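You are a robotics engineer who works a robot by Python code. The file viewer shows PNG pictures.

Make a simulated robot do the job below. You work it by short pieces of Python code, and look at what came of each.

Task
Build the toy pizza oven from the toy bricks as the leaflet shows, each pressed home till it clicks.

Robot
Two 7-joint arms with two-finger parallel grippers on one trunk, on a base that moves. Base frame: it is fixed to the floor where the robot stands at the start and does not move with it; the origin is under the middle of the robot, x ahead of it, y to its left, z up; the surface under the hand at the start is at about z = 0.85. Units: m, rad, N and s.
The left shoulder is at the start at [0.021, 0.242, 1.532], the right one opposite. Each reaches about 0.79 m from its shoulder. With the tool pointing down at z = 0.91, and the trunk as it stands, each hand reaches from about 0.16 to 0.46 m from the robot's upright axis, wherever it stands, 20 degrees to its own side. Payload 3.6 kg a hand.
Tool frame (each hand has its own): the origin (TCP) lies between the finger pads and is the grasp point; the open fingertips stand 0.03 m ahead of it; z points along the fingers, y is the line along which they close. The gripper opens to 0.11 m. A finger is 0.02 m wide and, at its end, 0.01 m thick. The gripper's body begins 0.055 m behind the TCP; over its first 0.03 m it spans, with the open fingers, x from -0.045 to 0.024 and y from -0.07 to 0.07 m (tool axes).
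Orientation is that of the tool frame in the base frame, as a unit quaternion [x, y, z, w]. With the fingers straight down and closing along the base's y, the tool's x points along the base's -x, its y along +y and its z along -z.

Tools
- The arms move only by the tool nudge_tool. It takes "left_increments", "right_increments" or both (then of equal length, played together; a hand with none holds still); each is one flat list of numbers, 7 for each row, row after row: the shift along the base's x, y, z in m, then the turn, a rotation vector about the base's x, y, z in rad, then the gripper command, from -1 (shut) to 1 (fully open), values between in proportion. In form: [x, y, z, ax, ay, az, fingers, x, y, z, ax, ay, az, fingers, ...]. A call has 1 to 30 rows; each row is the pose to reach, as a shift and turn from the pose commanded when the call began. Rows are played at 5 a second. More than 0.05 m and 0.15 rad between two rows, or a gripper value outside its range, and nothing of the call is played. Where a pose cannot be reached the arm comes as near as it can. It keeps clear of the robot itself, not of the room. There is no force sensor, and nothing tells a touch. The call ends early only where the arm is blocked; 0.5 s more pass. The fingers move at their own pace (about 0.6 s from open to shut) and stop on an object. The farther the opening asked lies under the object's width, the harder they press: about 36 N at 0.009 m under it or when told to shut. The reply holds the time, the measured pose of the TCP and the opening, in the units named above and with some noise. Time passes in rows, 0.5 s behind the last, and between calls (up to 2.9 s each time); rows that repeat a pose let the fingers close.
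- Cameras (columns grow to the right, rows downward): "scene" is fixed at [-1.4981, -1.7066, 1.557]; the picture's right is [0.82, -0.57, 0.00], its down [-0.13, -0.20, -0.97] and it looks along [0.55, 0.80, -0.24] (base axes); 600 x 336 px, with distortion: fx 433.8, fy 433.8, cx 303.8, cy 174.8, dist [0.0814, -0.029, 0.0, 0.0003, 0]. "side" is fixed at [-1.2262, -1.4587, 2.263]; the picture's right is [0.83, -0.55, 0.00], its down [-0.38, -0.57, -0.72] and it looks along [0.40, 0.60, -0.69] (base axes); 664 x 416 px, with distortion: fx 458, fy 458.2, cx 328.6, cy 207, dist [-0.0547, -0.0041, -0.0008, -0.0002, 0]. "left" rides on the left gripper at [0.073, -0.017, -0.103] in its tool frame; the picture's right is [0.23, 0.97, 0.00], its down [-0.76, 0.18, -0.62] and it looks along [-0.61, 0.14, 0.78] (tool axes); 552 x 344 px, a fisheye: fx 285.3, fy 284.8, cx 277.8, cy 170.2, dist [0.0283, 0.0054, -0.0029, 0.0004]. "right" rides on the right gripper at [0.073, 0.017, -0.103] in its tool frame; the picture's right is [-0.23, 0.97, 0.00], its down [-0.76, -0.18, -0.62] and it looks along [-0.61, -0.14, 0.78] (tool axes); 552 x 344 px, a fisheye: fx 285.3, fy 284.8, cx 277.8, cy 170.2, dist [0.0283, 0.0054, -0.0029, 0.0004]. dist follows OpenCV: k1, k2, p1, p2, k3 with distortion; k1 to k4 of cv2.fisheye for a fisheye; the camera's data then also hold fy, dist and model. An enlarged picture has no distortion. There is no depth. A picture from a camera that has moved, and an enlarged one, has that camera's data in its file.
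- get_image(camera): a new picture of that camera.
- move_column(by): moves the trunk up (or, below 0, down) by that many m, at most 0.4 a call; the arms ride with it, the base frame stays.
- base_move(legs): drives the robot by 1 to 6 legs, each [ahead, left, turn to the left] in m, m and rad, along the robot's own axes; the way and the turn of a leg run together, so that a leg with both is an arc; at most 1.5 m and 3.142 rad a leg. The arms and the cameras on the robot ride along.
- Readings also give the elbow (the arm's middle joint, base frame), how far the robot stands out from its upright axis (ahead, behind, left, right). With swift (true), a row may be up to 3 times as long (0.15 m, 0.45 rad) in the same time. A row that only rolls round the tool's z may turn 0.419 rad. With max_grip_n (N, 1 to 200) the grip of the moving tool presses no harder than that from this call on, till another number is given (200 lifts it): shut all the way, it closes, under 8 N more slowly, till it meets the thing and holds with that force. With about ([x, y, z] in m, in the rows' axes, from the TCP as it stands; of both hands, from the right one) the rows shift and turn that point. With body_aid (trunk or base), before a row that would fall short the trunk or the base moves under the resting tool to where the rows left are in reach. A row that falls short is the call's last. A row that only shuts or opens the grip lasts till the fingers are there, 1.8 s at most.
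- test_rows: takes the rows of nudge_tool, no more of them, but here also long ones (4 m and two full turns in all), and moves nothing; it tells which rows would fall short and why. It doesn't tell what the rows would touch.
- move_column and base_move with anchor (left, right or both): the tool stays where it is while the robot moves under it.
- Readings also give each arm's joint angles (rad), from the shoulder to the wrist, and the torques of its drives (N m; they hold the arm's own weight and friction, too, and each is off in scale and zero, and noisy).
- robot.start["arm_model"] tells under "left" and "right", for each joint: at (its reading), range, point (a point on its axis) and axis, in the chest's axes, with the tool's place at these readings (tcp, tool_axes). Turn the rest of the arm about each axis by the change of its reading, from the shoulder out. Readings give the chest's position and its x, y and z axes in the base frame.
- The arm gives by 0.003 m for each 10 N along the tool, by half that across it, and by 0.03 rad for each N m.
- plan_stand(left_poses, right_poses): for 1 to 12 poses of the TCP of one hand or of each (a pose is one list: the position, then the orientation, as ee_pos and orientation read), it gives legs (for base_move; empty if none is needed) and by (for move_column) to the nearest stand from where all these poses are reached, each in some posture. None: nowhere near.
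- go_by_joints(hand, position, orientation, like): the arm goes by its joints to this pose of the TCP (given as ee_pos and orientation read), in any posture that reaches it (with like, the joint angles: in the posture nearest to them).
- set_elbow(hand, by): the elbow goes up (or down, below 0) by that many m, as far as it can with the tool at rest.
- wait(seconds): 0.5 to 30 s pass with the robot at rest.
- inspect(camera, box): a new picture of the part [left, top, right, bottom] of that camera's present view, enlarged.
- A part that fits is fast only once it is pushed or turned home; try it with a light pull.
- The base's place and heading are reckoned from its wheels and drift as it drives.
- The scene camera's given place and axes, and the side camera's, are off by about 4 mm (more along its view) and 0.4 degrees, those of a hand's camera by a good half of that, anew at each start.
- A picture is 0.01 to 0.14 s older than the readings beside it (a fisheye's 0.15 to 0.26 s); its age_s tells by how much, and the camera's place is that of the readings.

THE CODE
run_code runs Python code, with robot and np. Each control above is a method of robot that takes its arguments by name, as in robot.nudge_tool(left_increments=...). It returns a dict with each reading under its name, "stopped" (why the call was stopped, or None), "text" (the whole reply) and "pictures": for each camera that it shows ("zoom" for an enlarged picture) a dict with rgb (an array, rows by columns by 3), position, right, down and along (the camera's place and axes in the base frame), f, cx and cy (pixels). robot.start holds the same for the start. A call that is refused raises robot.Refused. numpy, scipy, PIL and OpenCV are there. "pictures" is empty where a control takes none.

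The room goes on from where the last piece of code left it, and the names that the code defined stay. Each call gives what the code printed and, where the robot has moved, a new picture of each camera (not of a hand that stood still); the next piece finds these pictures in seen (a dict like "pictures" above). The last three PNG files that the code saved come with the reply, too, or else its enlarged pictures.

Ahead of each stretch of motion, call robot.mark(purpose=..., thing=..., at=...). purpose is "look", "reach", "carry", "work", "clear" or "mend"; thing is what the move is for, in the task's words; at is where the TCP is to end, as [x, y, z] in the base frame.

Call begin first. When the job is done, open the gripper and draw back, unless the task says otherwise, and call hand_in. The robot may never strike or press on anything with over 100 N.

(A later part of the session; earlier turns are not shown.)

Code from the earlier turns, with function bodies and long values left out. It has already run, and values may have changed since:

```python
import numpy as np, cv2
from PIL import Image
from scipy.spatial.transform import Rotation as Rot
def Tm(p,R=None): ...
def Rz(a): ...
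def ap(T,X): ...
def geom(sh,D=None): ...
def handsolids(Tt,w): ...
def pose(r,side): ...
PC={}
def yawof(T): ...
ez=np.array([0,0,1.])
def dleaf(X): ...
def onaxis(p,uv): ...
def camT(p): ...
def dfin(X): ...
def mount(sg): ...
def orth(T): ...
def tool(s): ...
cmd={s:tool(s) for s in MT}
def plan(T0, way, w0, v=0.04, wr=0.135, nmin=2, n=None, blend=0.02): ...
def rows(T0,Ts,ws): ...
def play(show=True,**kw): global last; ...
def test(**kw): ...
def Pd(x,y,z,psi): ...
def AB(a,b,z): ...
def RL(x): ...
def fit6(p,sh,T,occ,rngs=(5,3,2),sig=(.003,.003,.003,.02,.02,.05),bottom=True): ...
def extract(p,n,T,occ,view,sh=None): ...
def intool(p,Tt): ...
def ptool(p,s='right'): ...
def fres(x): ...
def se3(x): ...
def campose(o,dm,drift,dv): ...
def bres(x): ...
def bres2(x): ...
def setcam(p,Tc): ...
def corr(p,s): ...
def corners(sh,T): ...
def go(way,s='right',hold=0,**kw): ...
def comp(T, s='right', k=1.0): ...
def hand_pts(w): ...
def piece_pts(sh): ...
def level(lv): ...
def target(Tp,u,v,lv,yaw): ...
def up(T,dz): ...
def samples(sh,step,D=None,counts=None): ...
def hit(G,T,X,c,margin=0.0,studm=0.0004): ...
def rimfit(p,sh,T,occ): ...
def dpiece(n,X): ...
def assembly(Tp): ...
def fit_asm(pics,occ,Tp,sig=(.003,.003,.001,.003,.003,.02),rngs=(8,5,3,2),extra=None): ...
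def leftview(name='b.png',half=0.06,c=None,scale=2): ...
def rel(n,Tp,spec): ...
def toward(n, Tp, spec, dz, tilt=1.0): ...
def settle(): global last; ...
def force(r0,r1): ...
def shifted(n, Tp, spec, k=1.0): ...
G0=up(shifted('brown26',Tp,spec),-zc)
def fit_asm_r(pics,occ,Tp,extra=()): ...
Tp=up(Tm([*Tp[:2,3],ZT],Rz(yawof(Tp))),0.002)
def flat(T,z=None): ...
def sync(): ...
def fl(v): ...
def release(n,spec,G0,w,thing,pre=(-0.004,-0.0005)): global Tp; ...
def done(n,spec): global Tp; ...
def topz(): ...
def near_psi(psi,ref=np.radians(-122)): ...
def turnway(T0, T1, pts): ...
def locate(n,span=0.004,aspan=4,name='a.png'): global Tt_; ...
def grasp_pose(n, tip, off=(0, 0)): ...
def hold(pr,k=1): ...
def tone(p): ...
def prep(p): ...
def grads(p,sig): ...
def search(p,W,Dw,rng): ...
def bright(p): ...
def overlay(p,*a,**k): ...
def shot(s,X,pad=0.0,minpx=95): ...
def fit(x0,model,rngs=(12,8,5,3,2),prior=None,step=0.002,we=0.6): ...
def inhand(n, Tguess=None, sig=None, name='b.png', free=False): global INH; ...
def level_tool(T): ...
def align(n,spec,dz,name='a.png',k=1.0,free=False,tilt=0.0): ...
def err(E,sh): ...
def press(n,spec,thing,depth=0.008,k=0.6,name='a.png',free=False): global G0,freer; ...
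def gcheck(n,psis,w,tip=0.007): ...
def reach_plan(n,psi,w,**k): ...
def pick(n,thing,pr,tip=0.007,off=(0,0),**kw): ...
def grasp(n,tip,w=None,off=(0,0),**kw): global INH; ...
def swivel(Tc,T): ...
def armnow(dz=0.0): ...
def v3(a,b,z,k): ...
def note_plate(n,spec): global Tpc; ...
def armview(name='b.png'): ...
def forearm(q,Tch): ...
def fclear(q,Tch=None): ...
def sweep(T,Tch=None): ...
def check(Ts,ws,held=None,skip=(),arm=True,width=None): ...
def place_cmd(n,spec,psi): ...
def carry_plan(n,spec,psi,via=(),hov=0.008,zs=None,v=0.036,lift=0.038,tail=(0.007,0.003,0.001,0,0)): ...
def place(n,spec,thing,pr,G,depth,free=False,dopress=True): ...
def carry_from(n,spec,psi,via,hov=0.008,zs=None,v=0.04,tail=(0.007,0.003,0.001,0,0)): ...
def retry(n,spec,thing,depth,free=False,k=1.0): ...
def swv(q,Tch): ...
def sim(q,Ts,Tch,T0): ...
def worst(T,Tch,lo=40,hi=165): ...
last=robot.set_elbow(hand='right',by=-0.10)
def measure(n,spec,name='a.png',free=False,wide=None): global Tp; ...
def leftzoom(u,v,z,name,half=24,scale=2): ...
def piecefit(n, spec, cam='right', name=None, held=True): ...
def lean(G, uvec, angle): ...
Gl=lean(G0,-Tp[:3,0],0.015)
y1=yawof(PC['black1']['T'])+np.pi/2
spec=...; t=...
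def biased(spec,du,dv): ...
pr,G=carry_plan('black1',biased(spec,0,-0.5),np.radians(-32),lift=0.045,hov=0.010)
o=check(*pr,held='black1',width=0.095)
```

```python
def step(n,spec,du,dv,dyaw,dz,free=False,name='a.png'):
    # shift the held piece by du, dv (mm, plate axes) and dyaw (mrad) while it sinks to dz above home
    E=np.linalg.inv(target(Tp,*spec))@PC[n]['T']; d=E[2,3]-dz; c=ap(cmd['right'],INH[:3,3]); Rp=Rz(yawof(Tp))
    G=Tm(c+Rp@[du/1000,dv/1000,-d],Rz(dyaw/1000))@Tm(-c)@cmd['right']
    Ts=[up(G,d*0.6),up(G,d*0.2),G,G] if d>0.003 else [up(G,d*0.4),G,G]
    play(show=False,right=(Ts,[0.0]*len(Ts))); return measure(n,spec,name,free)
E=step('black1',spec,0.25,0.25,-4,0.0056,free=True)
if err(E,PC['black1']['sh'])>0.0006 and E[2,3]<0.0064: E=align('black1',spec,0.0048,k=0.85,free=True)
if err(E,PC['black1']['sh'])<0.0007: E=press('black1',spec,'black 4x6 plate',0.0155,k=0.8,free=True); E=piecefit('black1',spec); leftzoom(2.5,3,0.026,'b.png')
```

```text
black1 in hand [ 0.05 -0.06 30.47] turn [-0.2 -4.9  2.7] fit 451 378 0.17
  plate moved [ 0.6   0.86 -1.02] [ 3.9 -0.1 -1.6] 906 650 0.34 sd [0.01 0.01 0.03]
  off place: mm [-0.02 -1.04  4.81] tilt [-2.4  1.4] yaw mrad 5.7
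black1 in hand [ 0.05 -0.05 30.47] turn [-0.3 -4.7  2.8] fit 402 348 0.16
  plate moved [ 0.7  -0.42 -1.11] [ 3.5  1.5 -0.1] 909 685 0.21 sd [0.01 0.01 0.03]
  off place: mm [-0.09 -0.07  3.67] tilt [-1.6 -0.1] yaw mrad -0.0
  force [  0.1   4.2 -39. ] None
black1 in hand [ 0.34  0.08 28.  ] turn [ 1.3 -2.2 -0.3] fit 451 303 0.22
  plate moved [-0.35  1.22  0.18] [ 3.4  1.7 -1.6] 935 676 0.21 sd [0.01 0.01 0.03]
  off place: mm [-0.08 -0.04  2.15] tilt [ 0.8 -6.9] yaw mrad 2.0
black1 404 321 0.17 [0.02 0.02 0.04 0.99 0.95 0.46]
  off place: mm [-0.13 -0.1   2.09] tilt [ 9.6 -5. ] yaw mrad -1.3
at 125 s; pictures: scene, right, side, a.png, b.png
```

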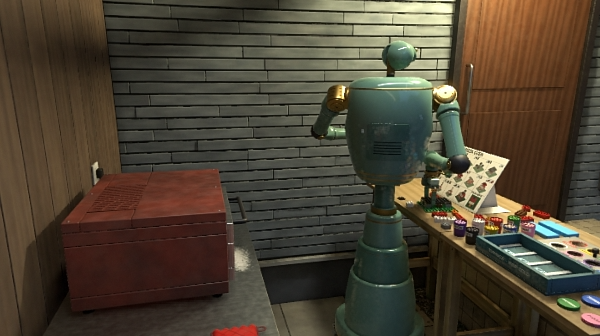

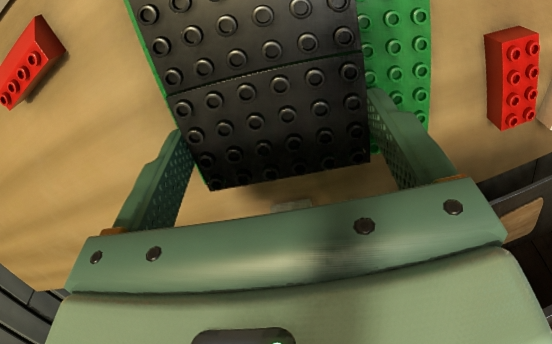

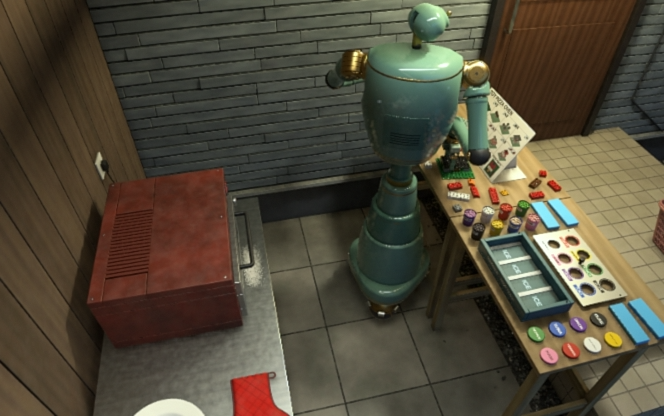

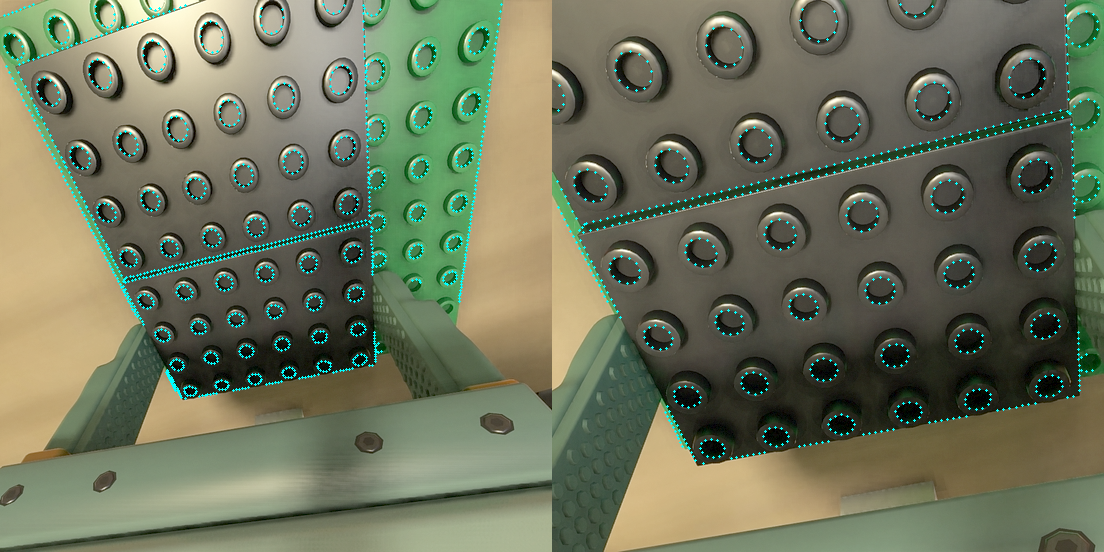

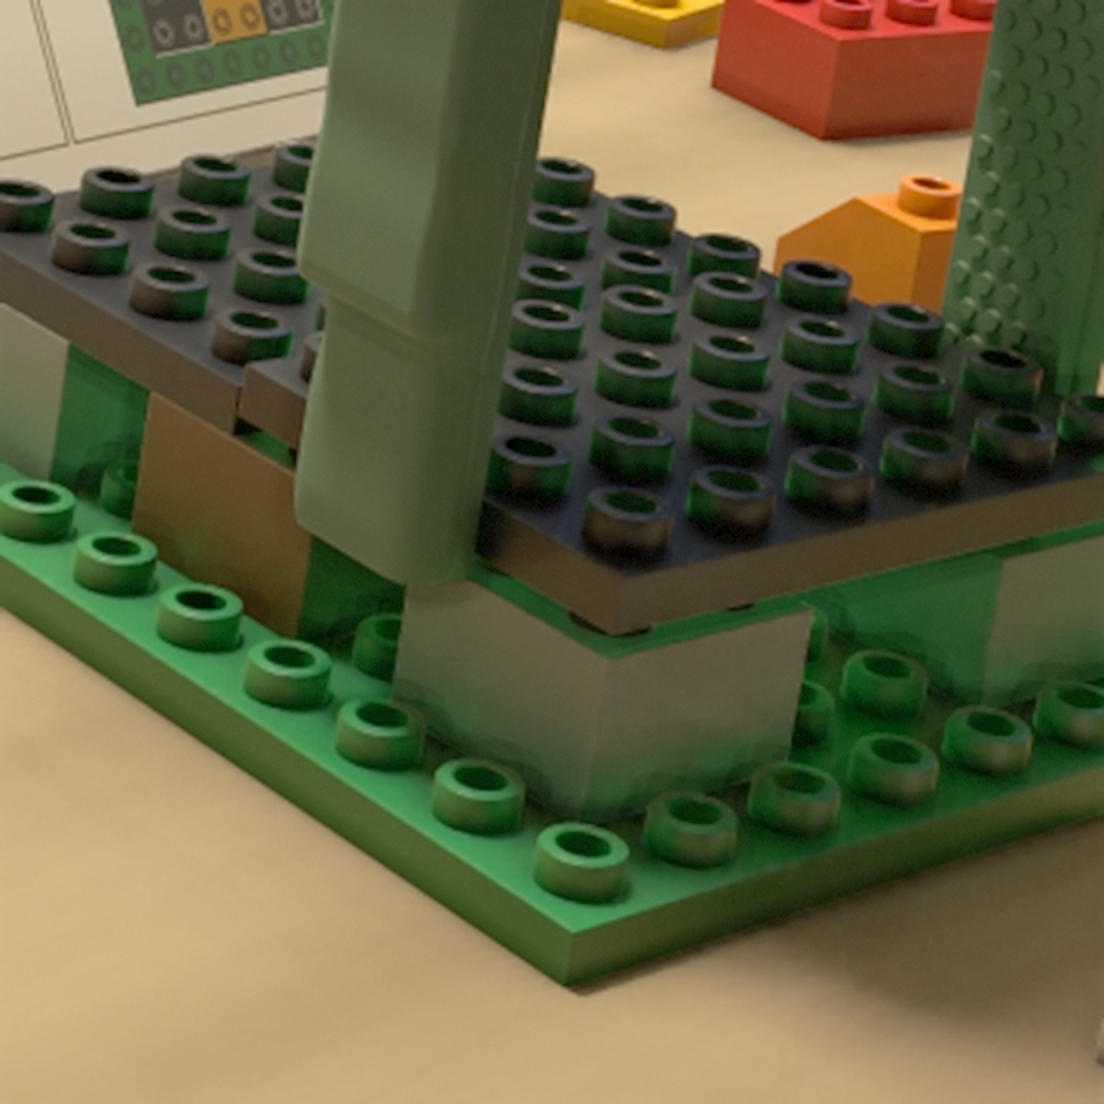

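```python
def look_placed(n,spec,name='a.png',guess=None,sig=(.002,.002,.003,.03,.03,.03)):
    global Tp
    Tt=tool('right'); hs=handsolids(Tt,last['right_gripper_width']+0.001); sh=PC[n]['sh']
    if guess is None: L=np.linalg.inv(Tp)@PC[n]['T']
    else: L=target(np.eye(4),*spec)@Tm([0,0,guess])
    Tq=np.linalg.inv(Tt)@Tp; X=corners(PC['plate']['sh'],Tq); X[:,0]=np.clip(X[:,0],-0.05,0.06); X[:,1]=np.clip(X[:,1],-0.1,0.1); pw=shot('right',ap(Tt,X))
    X=ap(np.linalg.inv(Tt),corners(sh,Tp@L)); X[:,0]=np.maximum(X[:,0],-0.04); p=shot('right',ap(Tt,X),2)
    T0=flat(Tp); Tp,info=fit_asm_r([pw,p],hs+[(dict(geom(sh),m=0.002),T0@L)],T0); sync()
    oc=hs+[(dict(geom(s),m=-0.0001),Tq) for s,Tq in assembly(Tp)]; bestr=None; zt=target(np.eye(4),*spec)[2,3]
    for dz in sorted({0.0,round(L[2,3]-zt,4),0.002,0.004}):
        L2=L.copy(); L2[2,3]=zt+dz; T2,i2=fit6(p,sh,Tp@L2,oc,(8,6,4,3,2),sig)
        if bestr is None or i2['good']>bestr[1]['good']: bestr=(T2,i2)
    T2,i2=bestr; PC[n]['T']=T2; print(n,'rest',info['n'],info['good'],'piece',i2['n'],i2['good'],round(i2['med'],2),np.round(i2['sd']*1000,2))
    if name: Image.fromarray(np.hstack([np.array(overlay(q,assembly(Tp)+[(sh,T2)],None,hs,scale=1,studs=False)) for q in(pw,p)])).save(name)
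    return rel(n,Tp,spec)
def tip_press(n,spec,thing,Gtop,w_open,w,depth,rise,pre=(-0.001,)):
    # Gtop: command with the fingertips on the studs of the piece at home
    global freer
    robot.mark(purpose='work',thing=thing,at=fl(Gtop[:3,3]))
    Ts=[up(G0,d) for d in pre]; ws=[0.0]*len(Ts); Ts+=[Ts[-1]]; ws+=[w_open]
    hi=up(Gtop,rise); mid=up(Ts[-1],hi[2,3]-Ts[-1][2,3]); Ts+=[up(Ts[-1],0.6*(hi[2,3]-Ts[-1][2,3])),mid,hi,hi]; ws+=[w_open,w_open,w_open,w]
    ds=[0.003]+list(np.linspace(0.003,-depth,int(np.ceil((depth+0.003)/0.004))+1)[1:])+[-depth]
    Ts+=[up(Gtop,d) for d in ds]; ws+=[w]*len(ds)
    play(show=False,right=(Ts,ws)); print('  force',force(freer,last)[0],last['stopped'],last['right_gripper_width'])
INH0=INH.copy(); INH0[2,3]=0.0305; INH0[0,3]=0; INH=INH0; note_plate('black1',spec)
Gtop=up(G0,0.0104-0.0005)
tip_press('black1',spec,'black 4x6 plate',Gtop,0.106,0.038,0.015,0.007,pre=(-0.008,-0.001))
E=look_placed('black1',spec); leftzoom(2.5,3,0.026,'b.png');
```

```text
plate in command frame [ 0.2632 -0.3375  0.8495] -122.33 seen [ 0.2646 -0.3365  0.8495] -122.31
  force [  0.9   4.3 -42.7] None 0.0374
black1 rest 932 682 piece 282 227 0.18 [0.02 0.03 0.05 1.55 1.3  0.67]
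  off place: mm [-0.06 -0.06  0.25] tilt [ 7.1 -2.3] yaw mrad -1.0
at 128 s; pictures: scene, right, side, a.png, b.png
```

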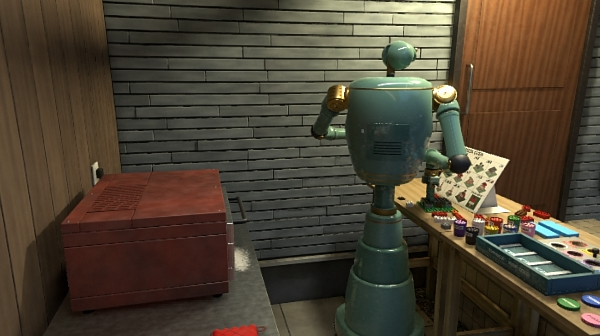

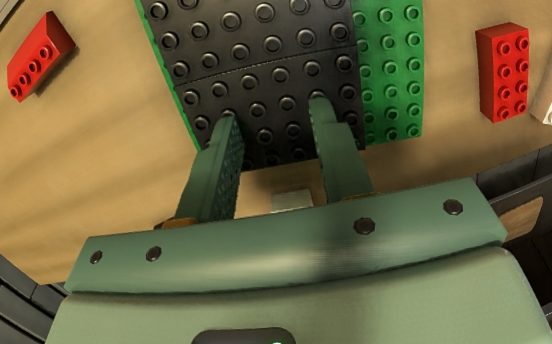

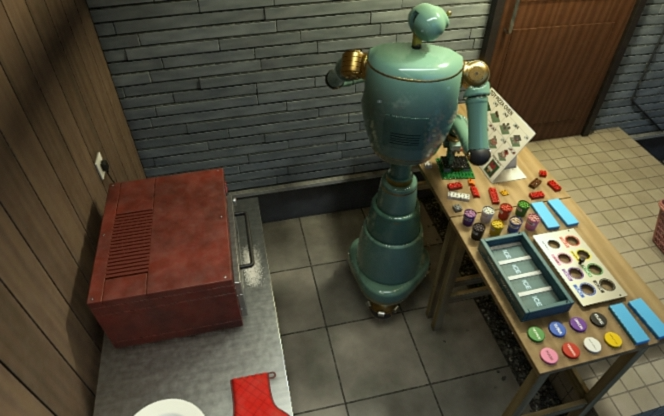

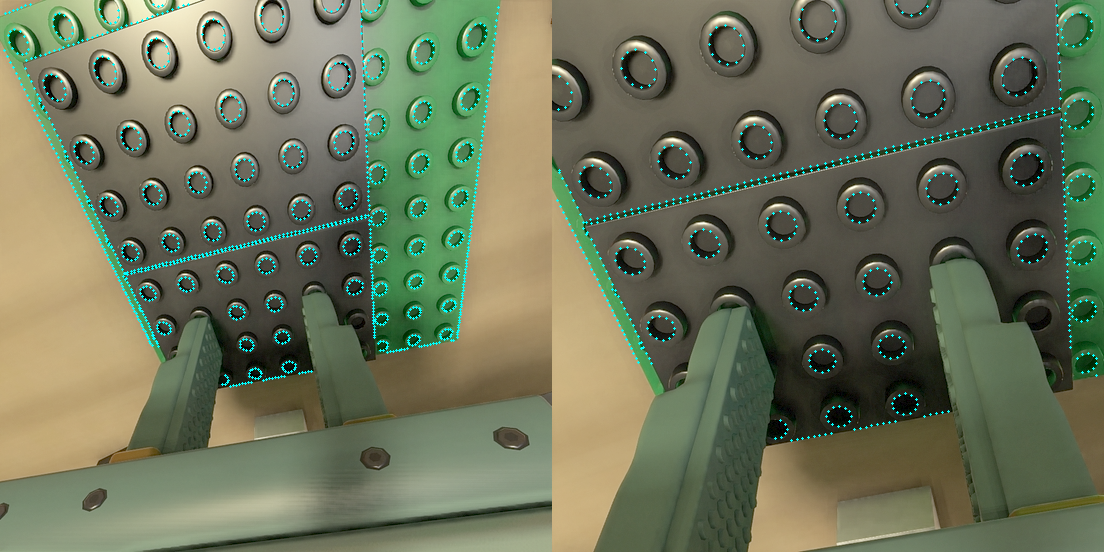

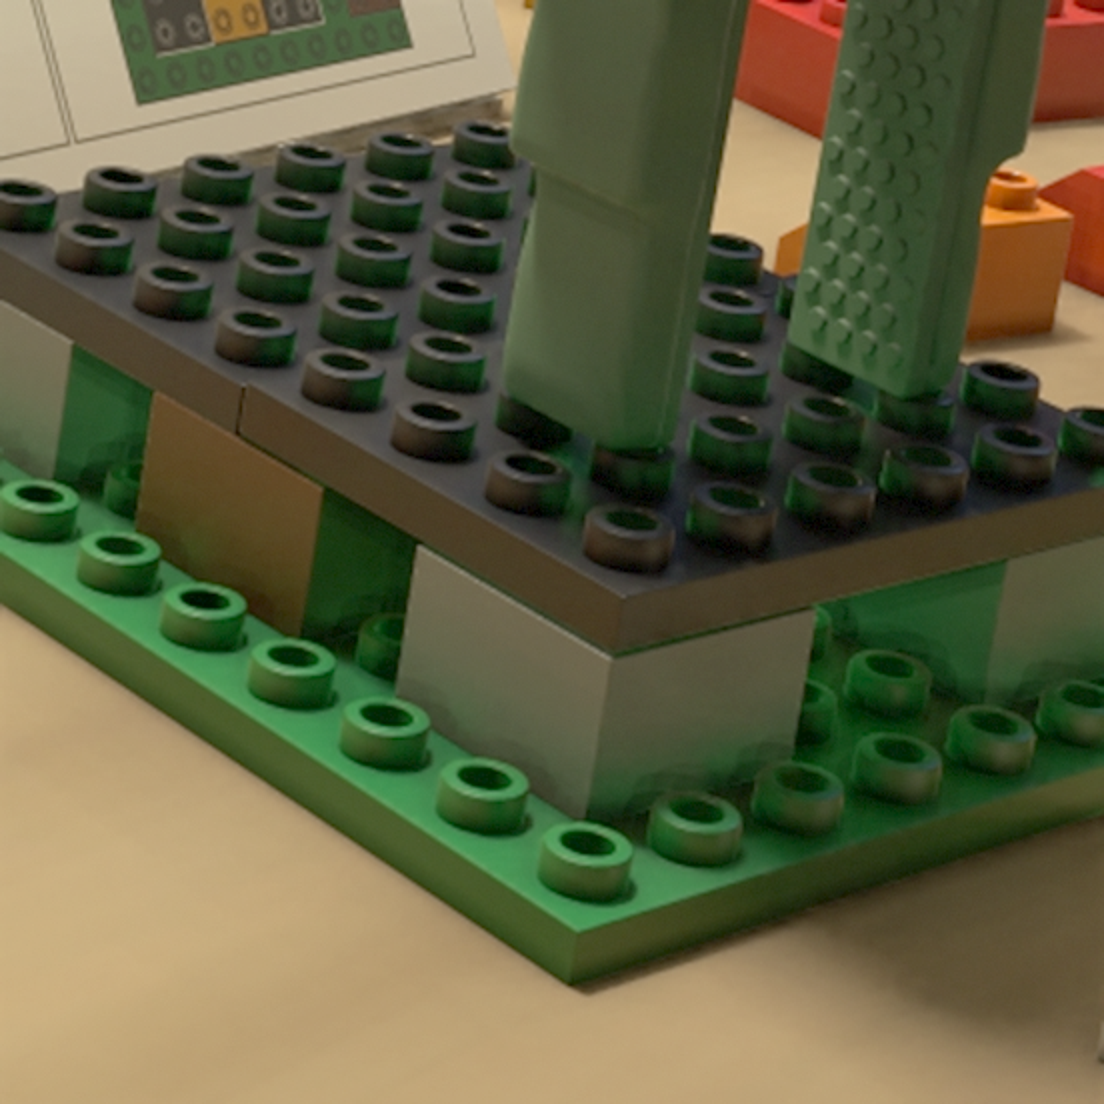

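```python
Gl=lean(Gtop,-Tp[:3,0],0.022)
play(show=False,right=([up(Gl,d) for d in(-0.016,-0.0175,-0.0175)],[0.038]*3)); print(force(freer,last),last['stopped'])
E=look_placed('black1',spec); leftzoom(2.5,3,0.026,'b.png');
```

```text
STOPPED t: 129.4
left_ee_pos: [0.1968, 0.0336, 1.0296]
left_orientation: [0.632, 0.684, -0.247, 0.268]
left_gripper_width: 0.1102
left_joint angles: [0.848, 0.478, -1.229, 1.508, 2.15, -1.613, -0.977]
left_joint torques: [16.61, 1.64, 6.18, 2.88, 0.59, 0.62, -0.09]
left_elbow: [-0.0975, 0.1838, 1.2108]
right_ee_pos: [0.2485, -0.3051, 0.9158]
right_orientation: [0.961, -0.276, 0.002, 0.0]
right_gripper_width: 0.0379
right_joint angles: [-0.62, 0.22, -0.18, 2.231, 0.668, -1.895, -0.909]
right_joint torques: [-2.12, 0.41, 0.23, 5.2, 0.03, -0.12, -0.03]
right_elbow: [0.1037, -0.5548, 1.1376]
right joints allow a turn about the tool's z of: [0.873, -2.967]
trunk travel left (down, up): [-0.515, 0.248]
robot x, y, heading: [-0.0187, -0.2483, 0.79]
stands out: [0.494, 0.314, 0.436, 0.364]
chest position: [-0.0105, -0.2413, 1.4009]
chest axes: [[0.7045, 0.7093, -0.0235], [-0.7095, 0.7047, -0.0001], [0.0165, 0.0168, 0.9997]]
stopped in row 3 (right hand): the arm was blocked; the commanded pose is now the measured one
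(array([-0.9,  0.7, -2.1]), array([-0.21,  0.03,  0.  ])) stopped in row 3 (right hand): the arm was blocked; the commanded pose is now the measured one
black1 rest 975 691 piece 292 243 0.21 [0.03 0.03 0.05 1.47 1.33 0.63]
  off place: mm [-0.03 -0.04 -0.06] tilt [ 0.4 -1.8] yaw mrad -1.3
at 129 s; pictures: scene, side, a.png, b.png
```

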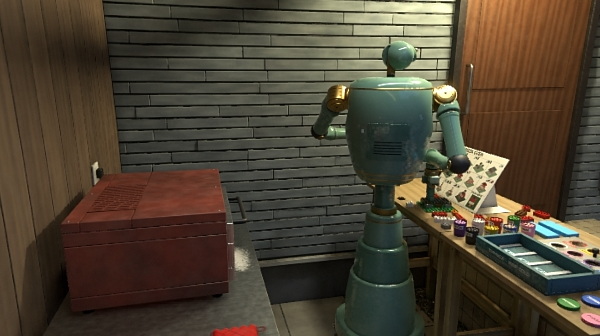

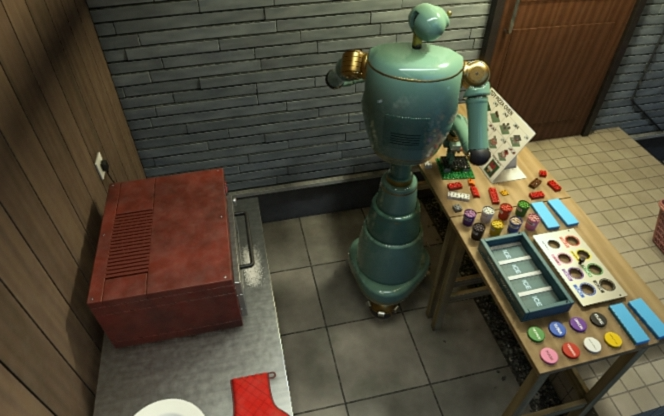

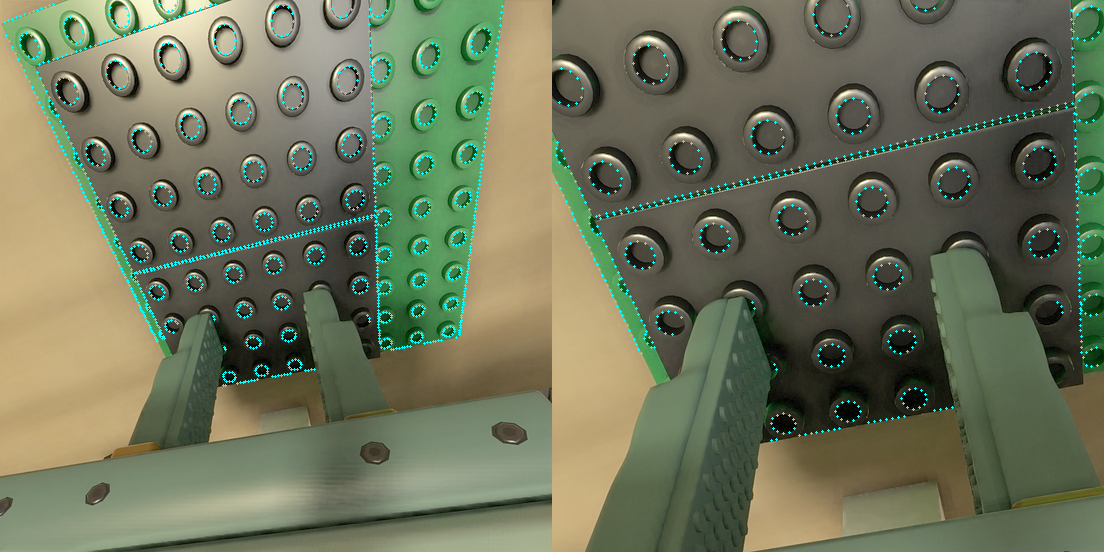

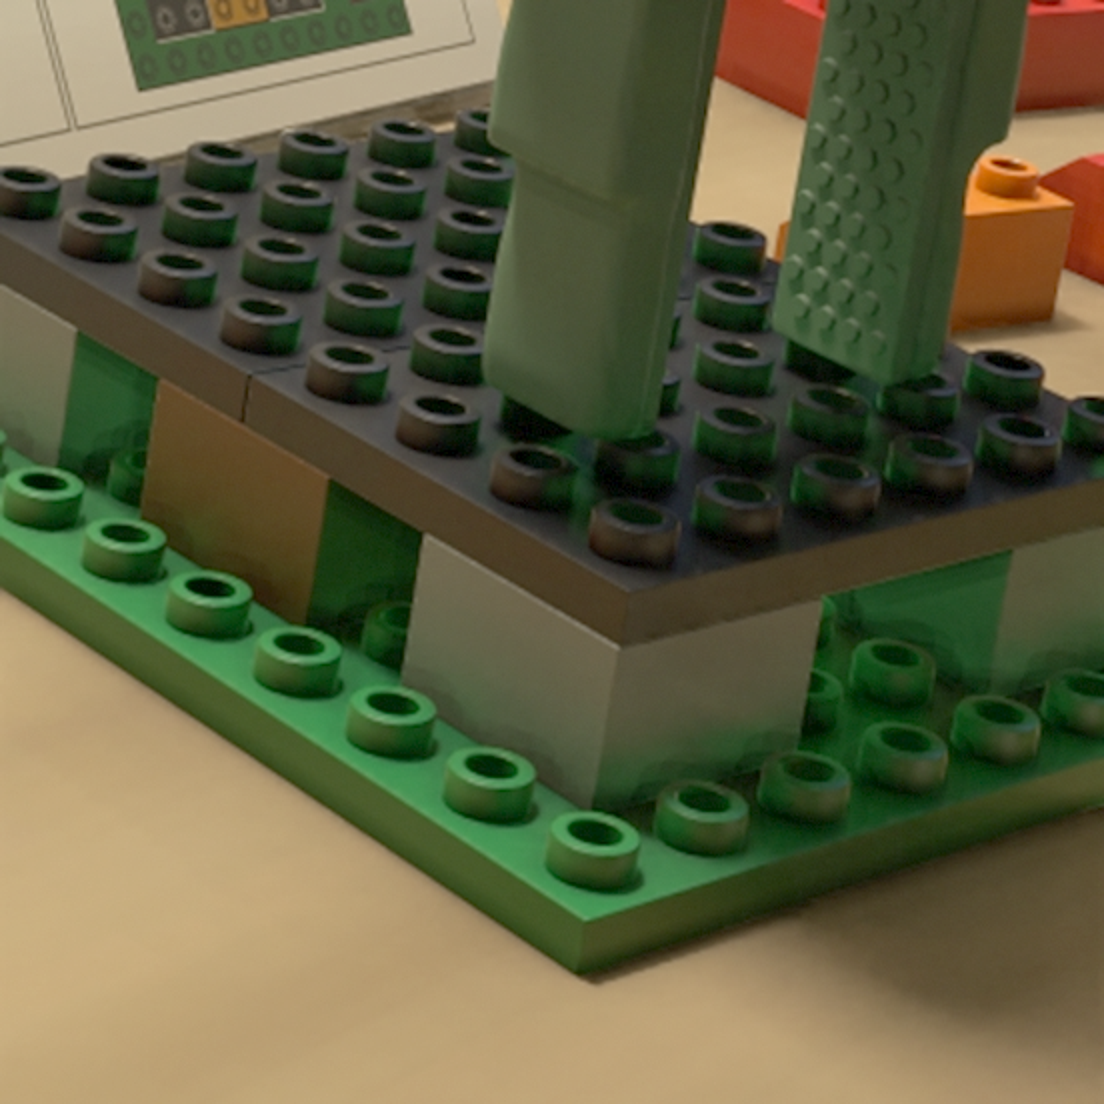

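```python
cmd['right']=orth(Tpc@np.linalg.inv(Tp)@tool('right')); print(np.round((cmd['right']-tool('right'))[:3,3]*1000,1),np.round((cmd['right']-pose(last,'right'))[:3,3]*1000,1),np.round(cmd['right'][:2,2]*1000,1))
done('black1',spec)
yy=near_psi(yawof(PC['yellow']['T'])); gcheck('yellow',[yy],0.044,0.002)
pr=reach_plan('yellow',yy,0.044,via=[v3(0.39,-0.37,0.935,0.6),v3(0.45,-0.44,0.93,0.9)],hov=0.028,v=0.038); o=check(*pr); t=test(right=pr)
if 'every row' in t['text'] and o['leaflet'][0]>0.018:
    if pick('yellow','yellow 2x2 plate',pr,0.0017):
        spec=(4,2,(1,1),0); pr,G=carry_plan('yellow',spec,np.radians(-122),via=[v3(0.43,-0.43,0.93,0.4),v3(0.35,-0.30,0.94,0.8)],lift=0.04); o=check(*pr,held='yellow',width=0.031); t=test(right=pr)
```

```text
[-0.2  0.9  1.8] [-1.4 -0.1  0.1] [ 3.4 -4.8]
-106 3 rows; {'leaflet': (19.1, 0), 'red26': (5.1, 2)} q end 
14 rows; {'leaflet': (16.1, 11), 'black1': (3.0, 0), 'greyB': (9.4, 0), 'greyD': (9.5, 0), 'arm-leaf': (67.7, 12), 'elbow limit': (164.2, 4), 'red26': (11.3, 12)} q end [-0.97  0.2   0.72  1.92  1.15 -1.44 -0.7 ]
every row is in reach
at 129 s; pictures: scene, side
```

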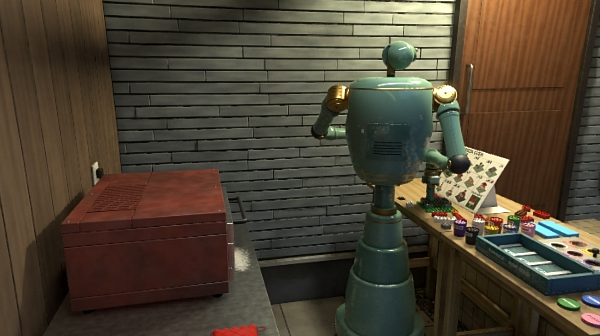

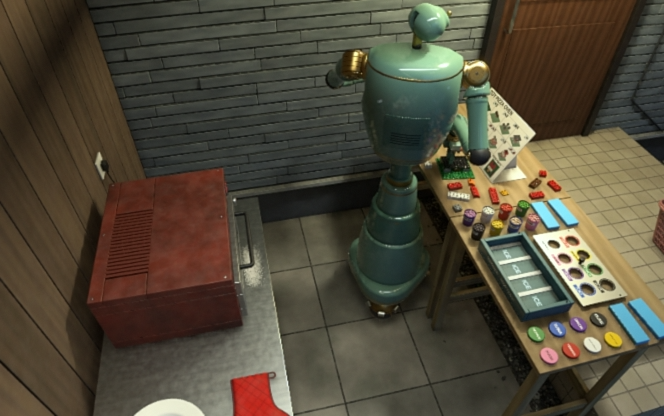

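```python
pr=reach_plan('yellow',yy,0.038,via=[v3(0.39,-0.38,0.935,0.7),v3(0.46,-0.452,0.93,1.0)],hov=0.03,v=0.038); o=check(*pr); t=test(right=pr)
if 'every row' in t['text'] and o['leaflet'][0]>0.017:
    if pick('yellow','yellow 2x2 plate',pr,0.0017):
        spec=(4,2,(1,1),0); pr,G=carry_plan('yellow',spec,np.radians(-122),via=[v3(0.43,-0.44,0.93,0.3),v3(0.35,-0.30,0.94,0.8)],lift=0.04); o=check(*pr,held='yellow',width=0.031); t=test(right=pr)
```

```text
15 rows; {'leaflet': (18.9, 13), 'black1': (3.0, 0), 'greyB': (9.3, 0), 'greyD': (9.4, 0), 'arm-leaf': (68.5, 13), 'elbow limit': (163.3, 4)} q end [-0.98  0.21  0.71  1.93  1.16 -1.44 -0.69]
every row is in reach
right t 132.6 pos [ 0.3235 -0.596   0.9086] err mm [-0.2  1.5 -0.8] mrad [ 2.3 -0.6 -0.3] w 0.0379 q [-0.82, 0.056, 0.859, 1.92, 1.14, -1.632, -0.803] tau [-6.54, 3.59, 3.83, 4.79, -0.18, 0.01, 0.01] elbow [ 0.2517 -0.5266  1.1775] chest z 1.4018
yellow at [ 0.3234 -0.5967  0.8477] -105.85 moved [-0.2  0.8 -1.6] -0.02 tilt [0.2 1. ] fit 127 46 0.26
at 133 s; pictures: scene, right, side, a.png
```

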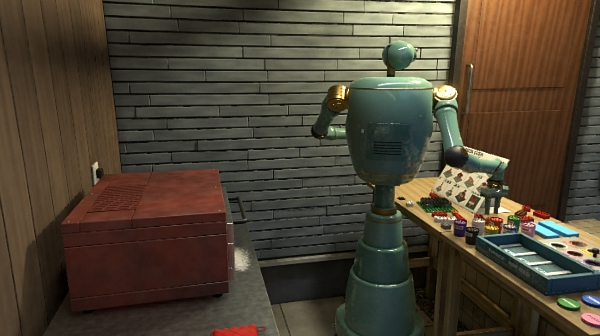

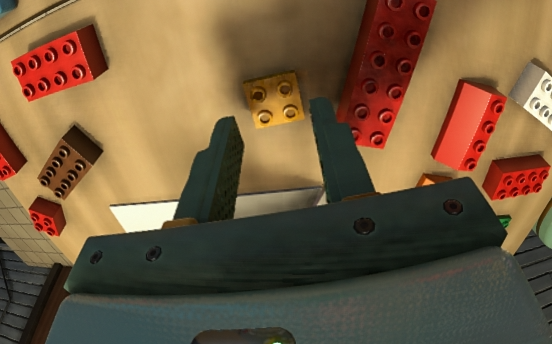

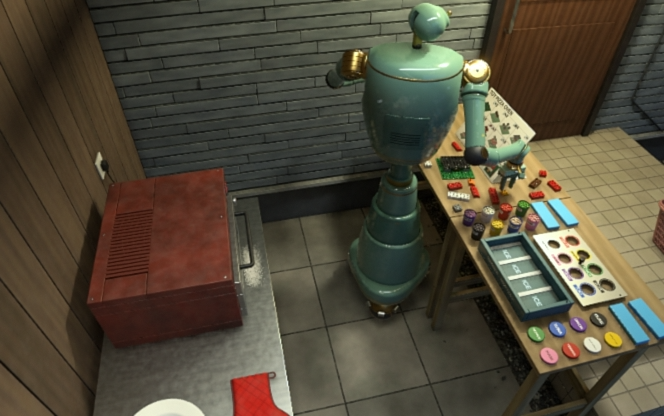

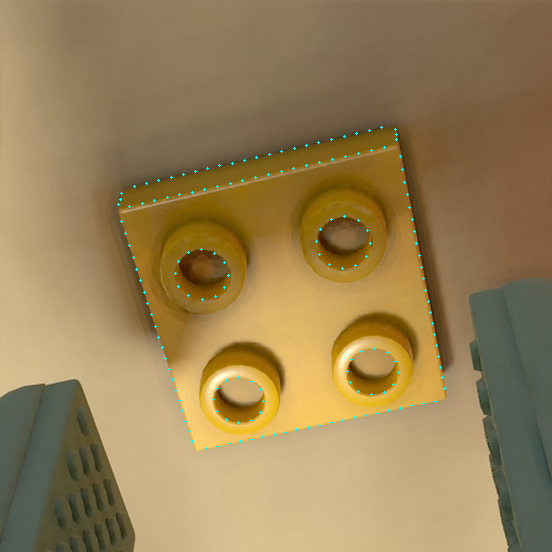

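```python
grasp('yellow',0.0017)
spec=(4,2,(1,1),0); pr,G=carry_plan('yellow',spec,np.radians(-122),via=[v3(0.43,-0.44,0.93,0.3),v3(0.35,-0.30,0.94,0.8)],lift=0.04); o=check(*pr,held='yellow',width=0.031); t=test(right=pr)
```

```text
STOPPED t: 134.4
left_ee_pos: [0.1967, 0.0333, 1.0292]
left_orientation: [0.632, 0.684, -0.247, 0.268]
left_gripper_width: 0.1102
left_joint angles: [0.846, 0.478, -1.229, 1.504, 2.149, -1.613, -0.981]
left_joint torques: [16.77, 1.56, 6.39, 3.34, 0.63, 0.66, -0.03]
left_elbow: [-0.0999, 0.1819, 1.2131]
right_ee_pos: [0.3247, -0.5983, 0.8803]
right_orientation: [-0.604, 0.797, 0.001, -0.001]
right_gripper_width: 0.0379
right_joint angles: [-0.78, 0.056, 0.831, 1.817, 1.072, -1.539, -0.873]
right_joint torques: [-5.61, 4.67, 3.55, 4.17, -0.09, -0.15, 0.06]
right_elbow: [0.0547, -0.5739, 1.174]
right joints allow a turn about the tool's z of: [1.396, -2.443]
trunk travel left (down, up): [-0.515, 0.248]
robot x, y, heading: [-0.0189, -0.2484, 0.79]
stands out: [0.494, 0.314, 0.435, 0.55]
chest position: [-0.0113, -0.2403, 1.4018]
chest axes: [[0.7047, 0.7091, -0.0233], [-0.7093, 0.7049, 0.0], [0.0164, 0.0166, 0.9997]]
stopped in row 5 (right hand): the arm was blocked; the commanded pose is now the measured one
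right t 134.4 pos [ 0.3239 -0.5977  0.8793] err mm [ 0.3  0.7 -0.9] mrad [-1.   1.9  0.9] w 0.0379 q [-0.78, 0.056, 0.831, 1.817, 1.072, -1.539, -0.873] tau [-5.61, 4.67, 3.55, 4.17, -0.09, -0.15, 0.06] elbow [ 0.2576 -0.5157  1.174 ] chest z 1.4018
yellow in hand [-0.93  0.06 30.22] turn [0. 0. 0.] fit 122 51 0.23
19 rows; {'leaflet': (19.7, 1), 'red26': (11.9, 0), 'arm-leaf': (61.3, 0), 'elbow limit': (122.2, 9), 'greyD': (11.2, 18), 'black1': (4.1, 18), 'greyB': (10.8, 18)} q end [-0.67 -0.34  0.09  2.25  0.37 -1.82  0.07]
every row is in reach
at 135 s; pictures: scene, right, side, b.png
```

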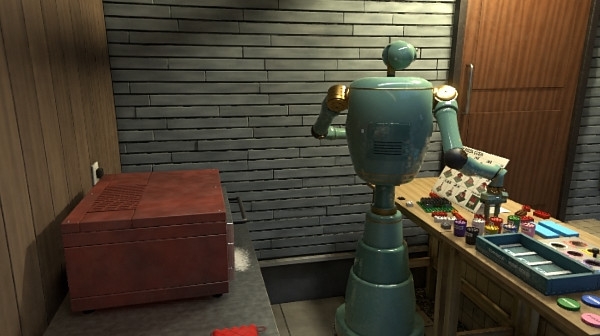

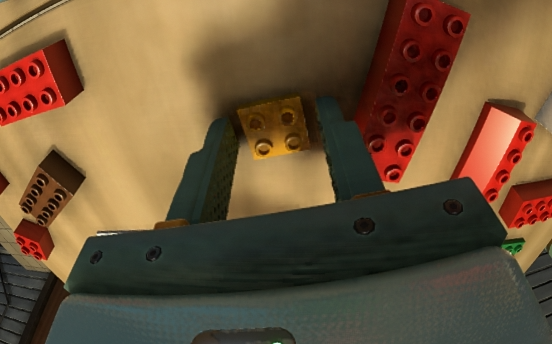

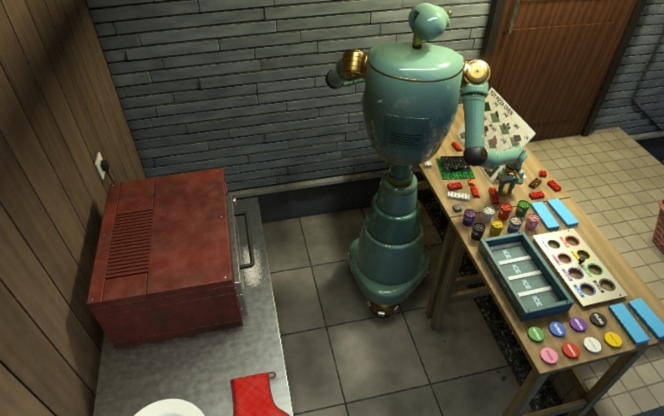

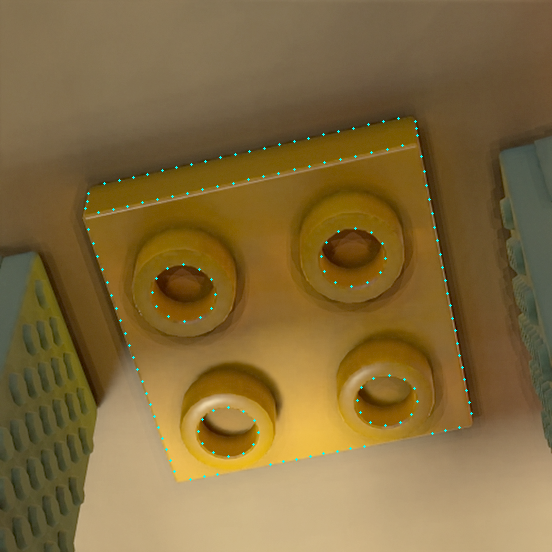

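```python
cmd['right']=Tm(0.5*(tool('right')[:3,3]+pose(last,'right')[:3,3]),cmd['right'][:3,:3])
G=up(cmd['right'],0.002); play(right=([G,G],[0.038,0.0])); INH[2,3]+=0.0015; inhand('yellow')
pr,G=carry_plan('yellow',spec,np.radians(-122),via=[v3(0.43,-0.44,0.93,0.3),v3(0.35,-0.30,0.94,0.8)],lift=0.04,hov=0.009); o=check(*pr,held='yellow',width=0.031); t=test(right=pr)
```

```text
right t 135.7 pos [ 0.3227 -0.598   0.8817] err mm [-1.6 -0.  -0. ] mrad [-1.3  1.8  3.7] w 0.0308 q [-0.784, 0.058, 0.831, 1.824, 1.075, -1.545, -0.867] tau [-5.88, 4.36, 3.89, 4.6, -0.1, -0.05, 0.01] elbow [ 0.256  -0.5164  1.1748] chest z 1.4018
yellow in hand [-0.99  0.   30.26] turn [-0.  0.  0.] fit 96 45 0.18
19 rows; {'leaflet': (19.1, 1), 'arm-leaf': (61.2, 0), 'elbow limit': (121.5, 9), 'black1': (5.1, 18), 'greyB': (11.8, 18)} q end [-0.67 -0.34  0.09  2.25  0.38 -1.83  0.08]
every row is in reach
at 136 s; pictures: scene, right, side, b.png
```

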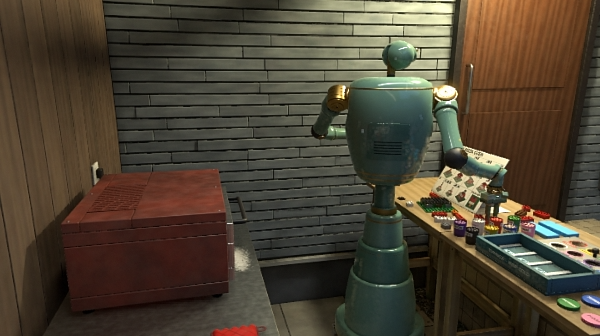

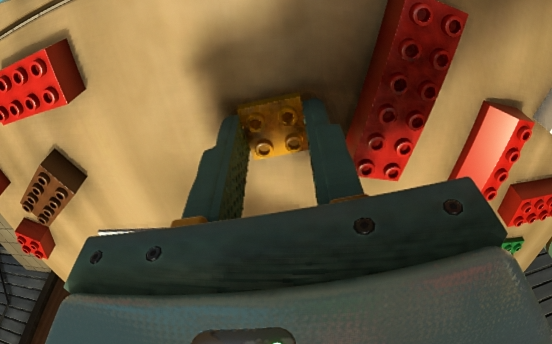

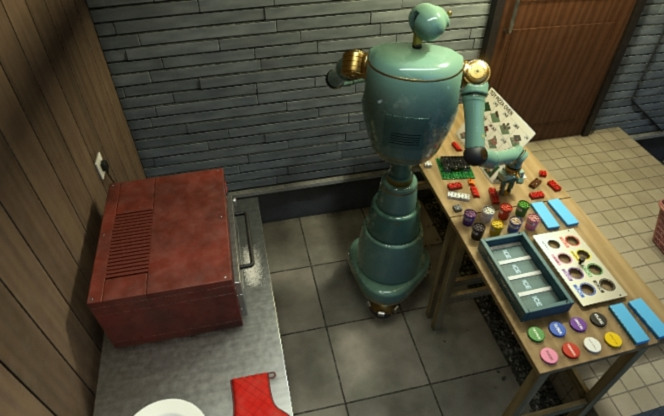

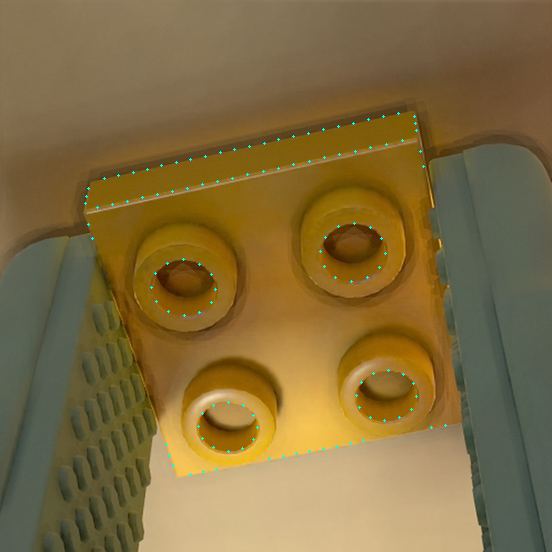

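```python
pr,G=carry_plan('yellow',biased(spec,0.0,0),np.radians(-122),via=[v3(0.43,-0.44,0.93,0.3),v3(0.35,-0.30,0.94,0.8)],lift=0.04,hov=0.008)
robot.mark(purpose='carry',thing='yellow 2x2 plate',at=fl(G[:3,3])); r=play(right=pr); E=measure('yellow',spec)
```

```text
right t 139.5 pos [ 0.2301 -0.2986  0.9196] err mm [-0.5  0.6 -0.1] mrad [-0.9 -0.4  2.7] w 0.0308 q [-0.682, -0.106, -0.047, 2.251, 0.485, -1.874, 0.347] tau [-2.83, -0.69, -0.49, 5.91, -0.1, -0.03, -0.02] elbow [ 0.201  -0.4589  1.1454] chest z 1.4015
yellow in hand [-0.84  0.03 30.03] turn [-0.1 -0.1  0.9] fit 96 61 0.13
  plate moved [-0.1   2.35 -0.9 ] [1.2 2.1 0.6] 1059 789 0.22 sd [0.02 0.01 0.02]
  off place: mm [ 1.24 -0.34  9.01] tilt [-0.3 -3.1] yaw mrad -0.4
at 140 s; pictures: scene, right, side, a.png
```

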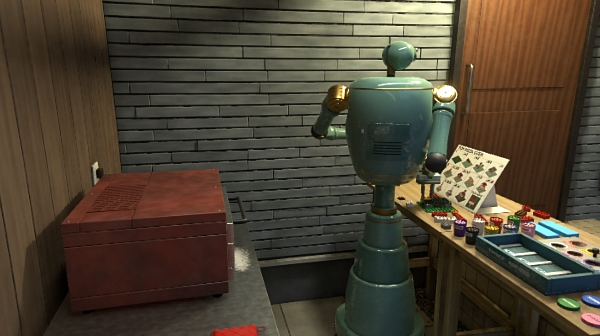

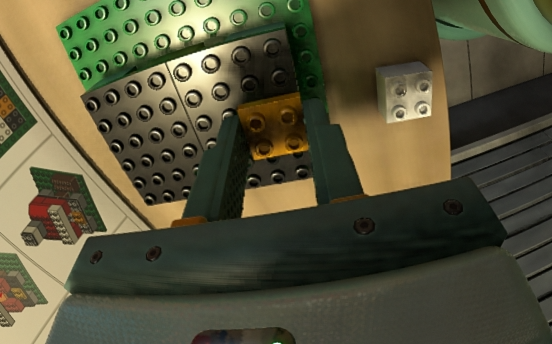

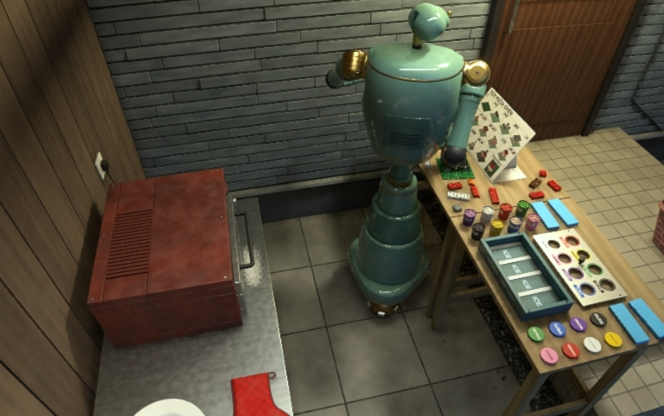

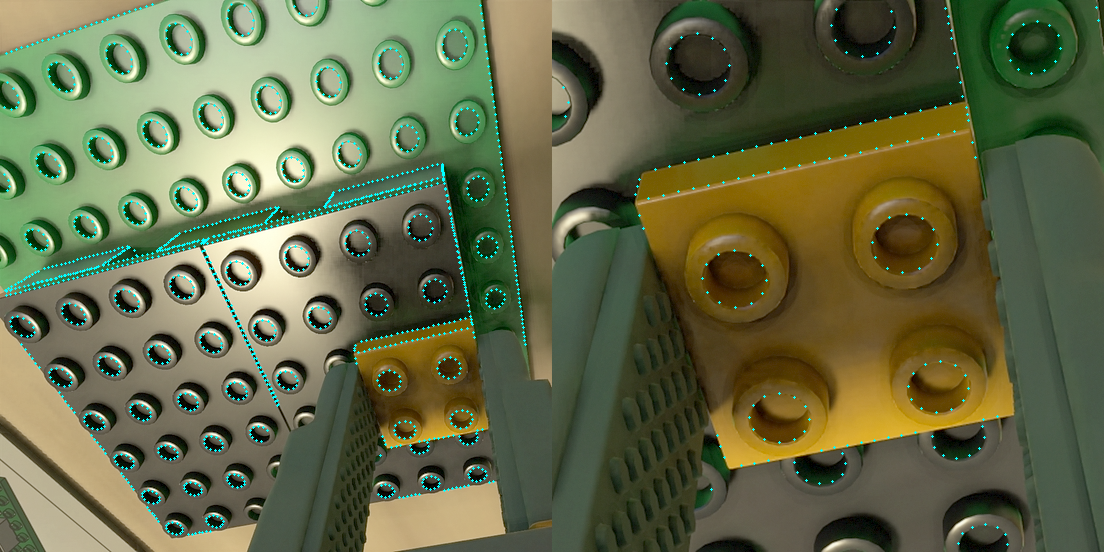

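```python
E=step('yellow',spec,-0.4,0.0,0,0.0053)
if err(E,PC['yellow']['sh'])>0.0005: E=align('yellow',spec,0.0046,k=0.9)
```

```text
yellow in hand [-0.83  0.02 30.02] turn [-0.1 -0.1  0.9] fit 96 66 0.14
  plate moved [-1.17 -0.06 -2.62] [0.6 2.3 1.3] 1069 778 0.21 sd [0.02 0.01 0.02]
  off place: mm [ 1.03 -0.01  5.02] tilt [-1.2 -2.8] yaw mrad 0.0
yellow in hand [-0.83  0.02 29.99] turn [-0.  -0.1  0.9] fit 96 68 0.16
  plate moved [-0.67  0.37 -0.39] [ 1.3  0.5 -1.4] 1038 757 0.23 sd [0.02 0.01 0.02]
  off place: mm [0.51 0.02 4.33] tilt [-1.2 -4.7] yaw mrad 2.1
at 141 s; pictures: scene, right, side, a.png
```

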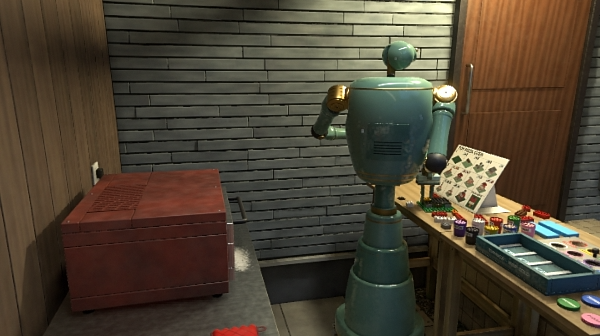

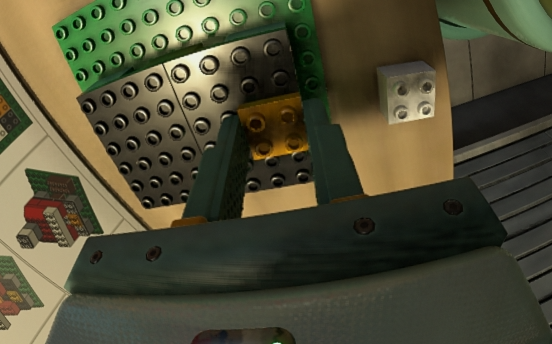

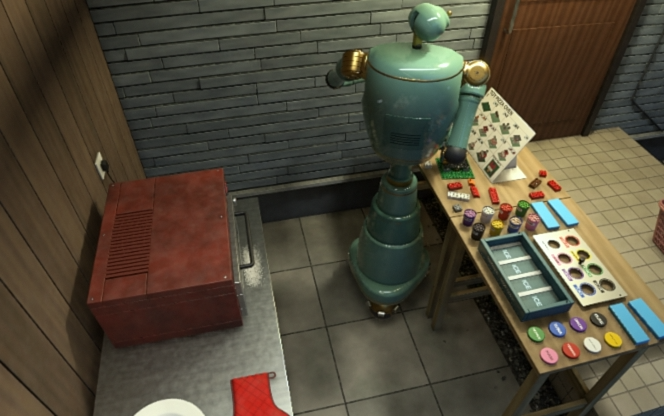

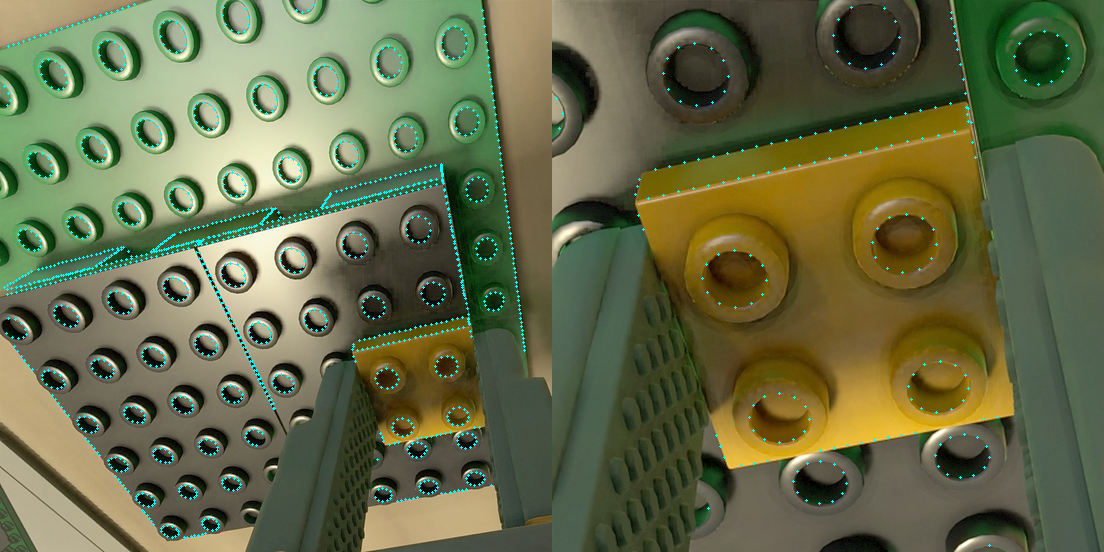

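```python
G0=toward('yellow',Tp,spec,0.0,0.0); G0[:2,3]=cmd['right'][:2,3]; G0[:3,:3]=cmd['right'][:3,:3]; note_plate('yellow',spec)
Gtop=up(G0,0.0104-(INH[2,3]-0.03)); Gtop[:3,3]+=Gtop[:3,:3]@[INH[0,3],0,0]; freer=last
robot.mark(purpose='work',thing='yellow 2x2 plate',at=fl(Gtop[:3,3]))
c=cmd['right']; hi=up(Gtop,0.008); play(show=False,right=([c,up(c,0.008),hi,hi],[0.038]*4))
E=look_placed('yellow',spec,guess=0.0035)
```

```text
plate in command frame [ 0.2638 -0.3365  0.8493] -122.38 seen [ 0.2617 -0.3357  0.8489] -122.19
yellow rest 1106 792 piece 127 75 0.12 [0.05 0.05 0.11 2.58 3.05 1.53]
  off place: mm [ 0.21 -0.06  4.56] tilt [ 50.3 -13.2] yaw mrad -0.2
at 142 s; pictures: scene, right, side, a.png
```

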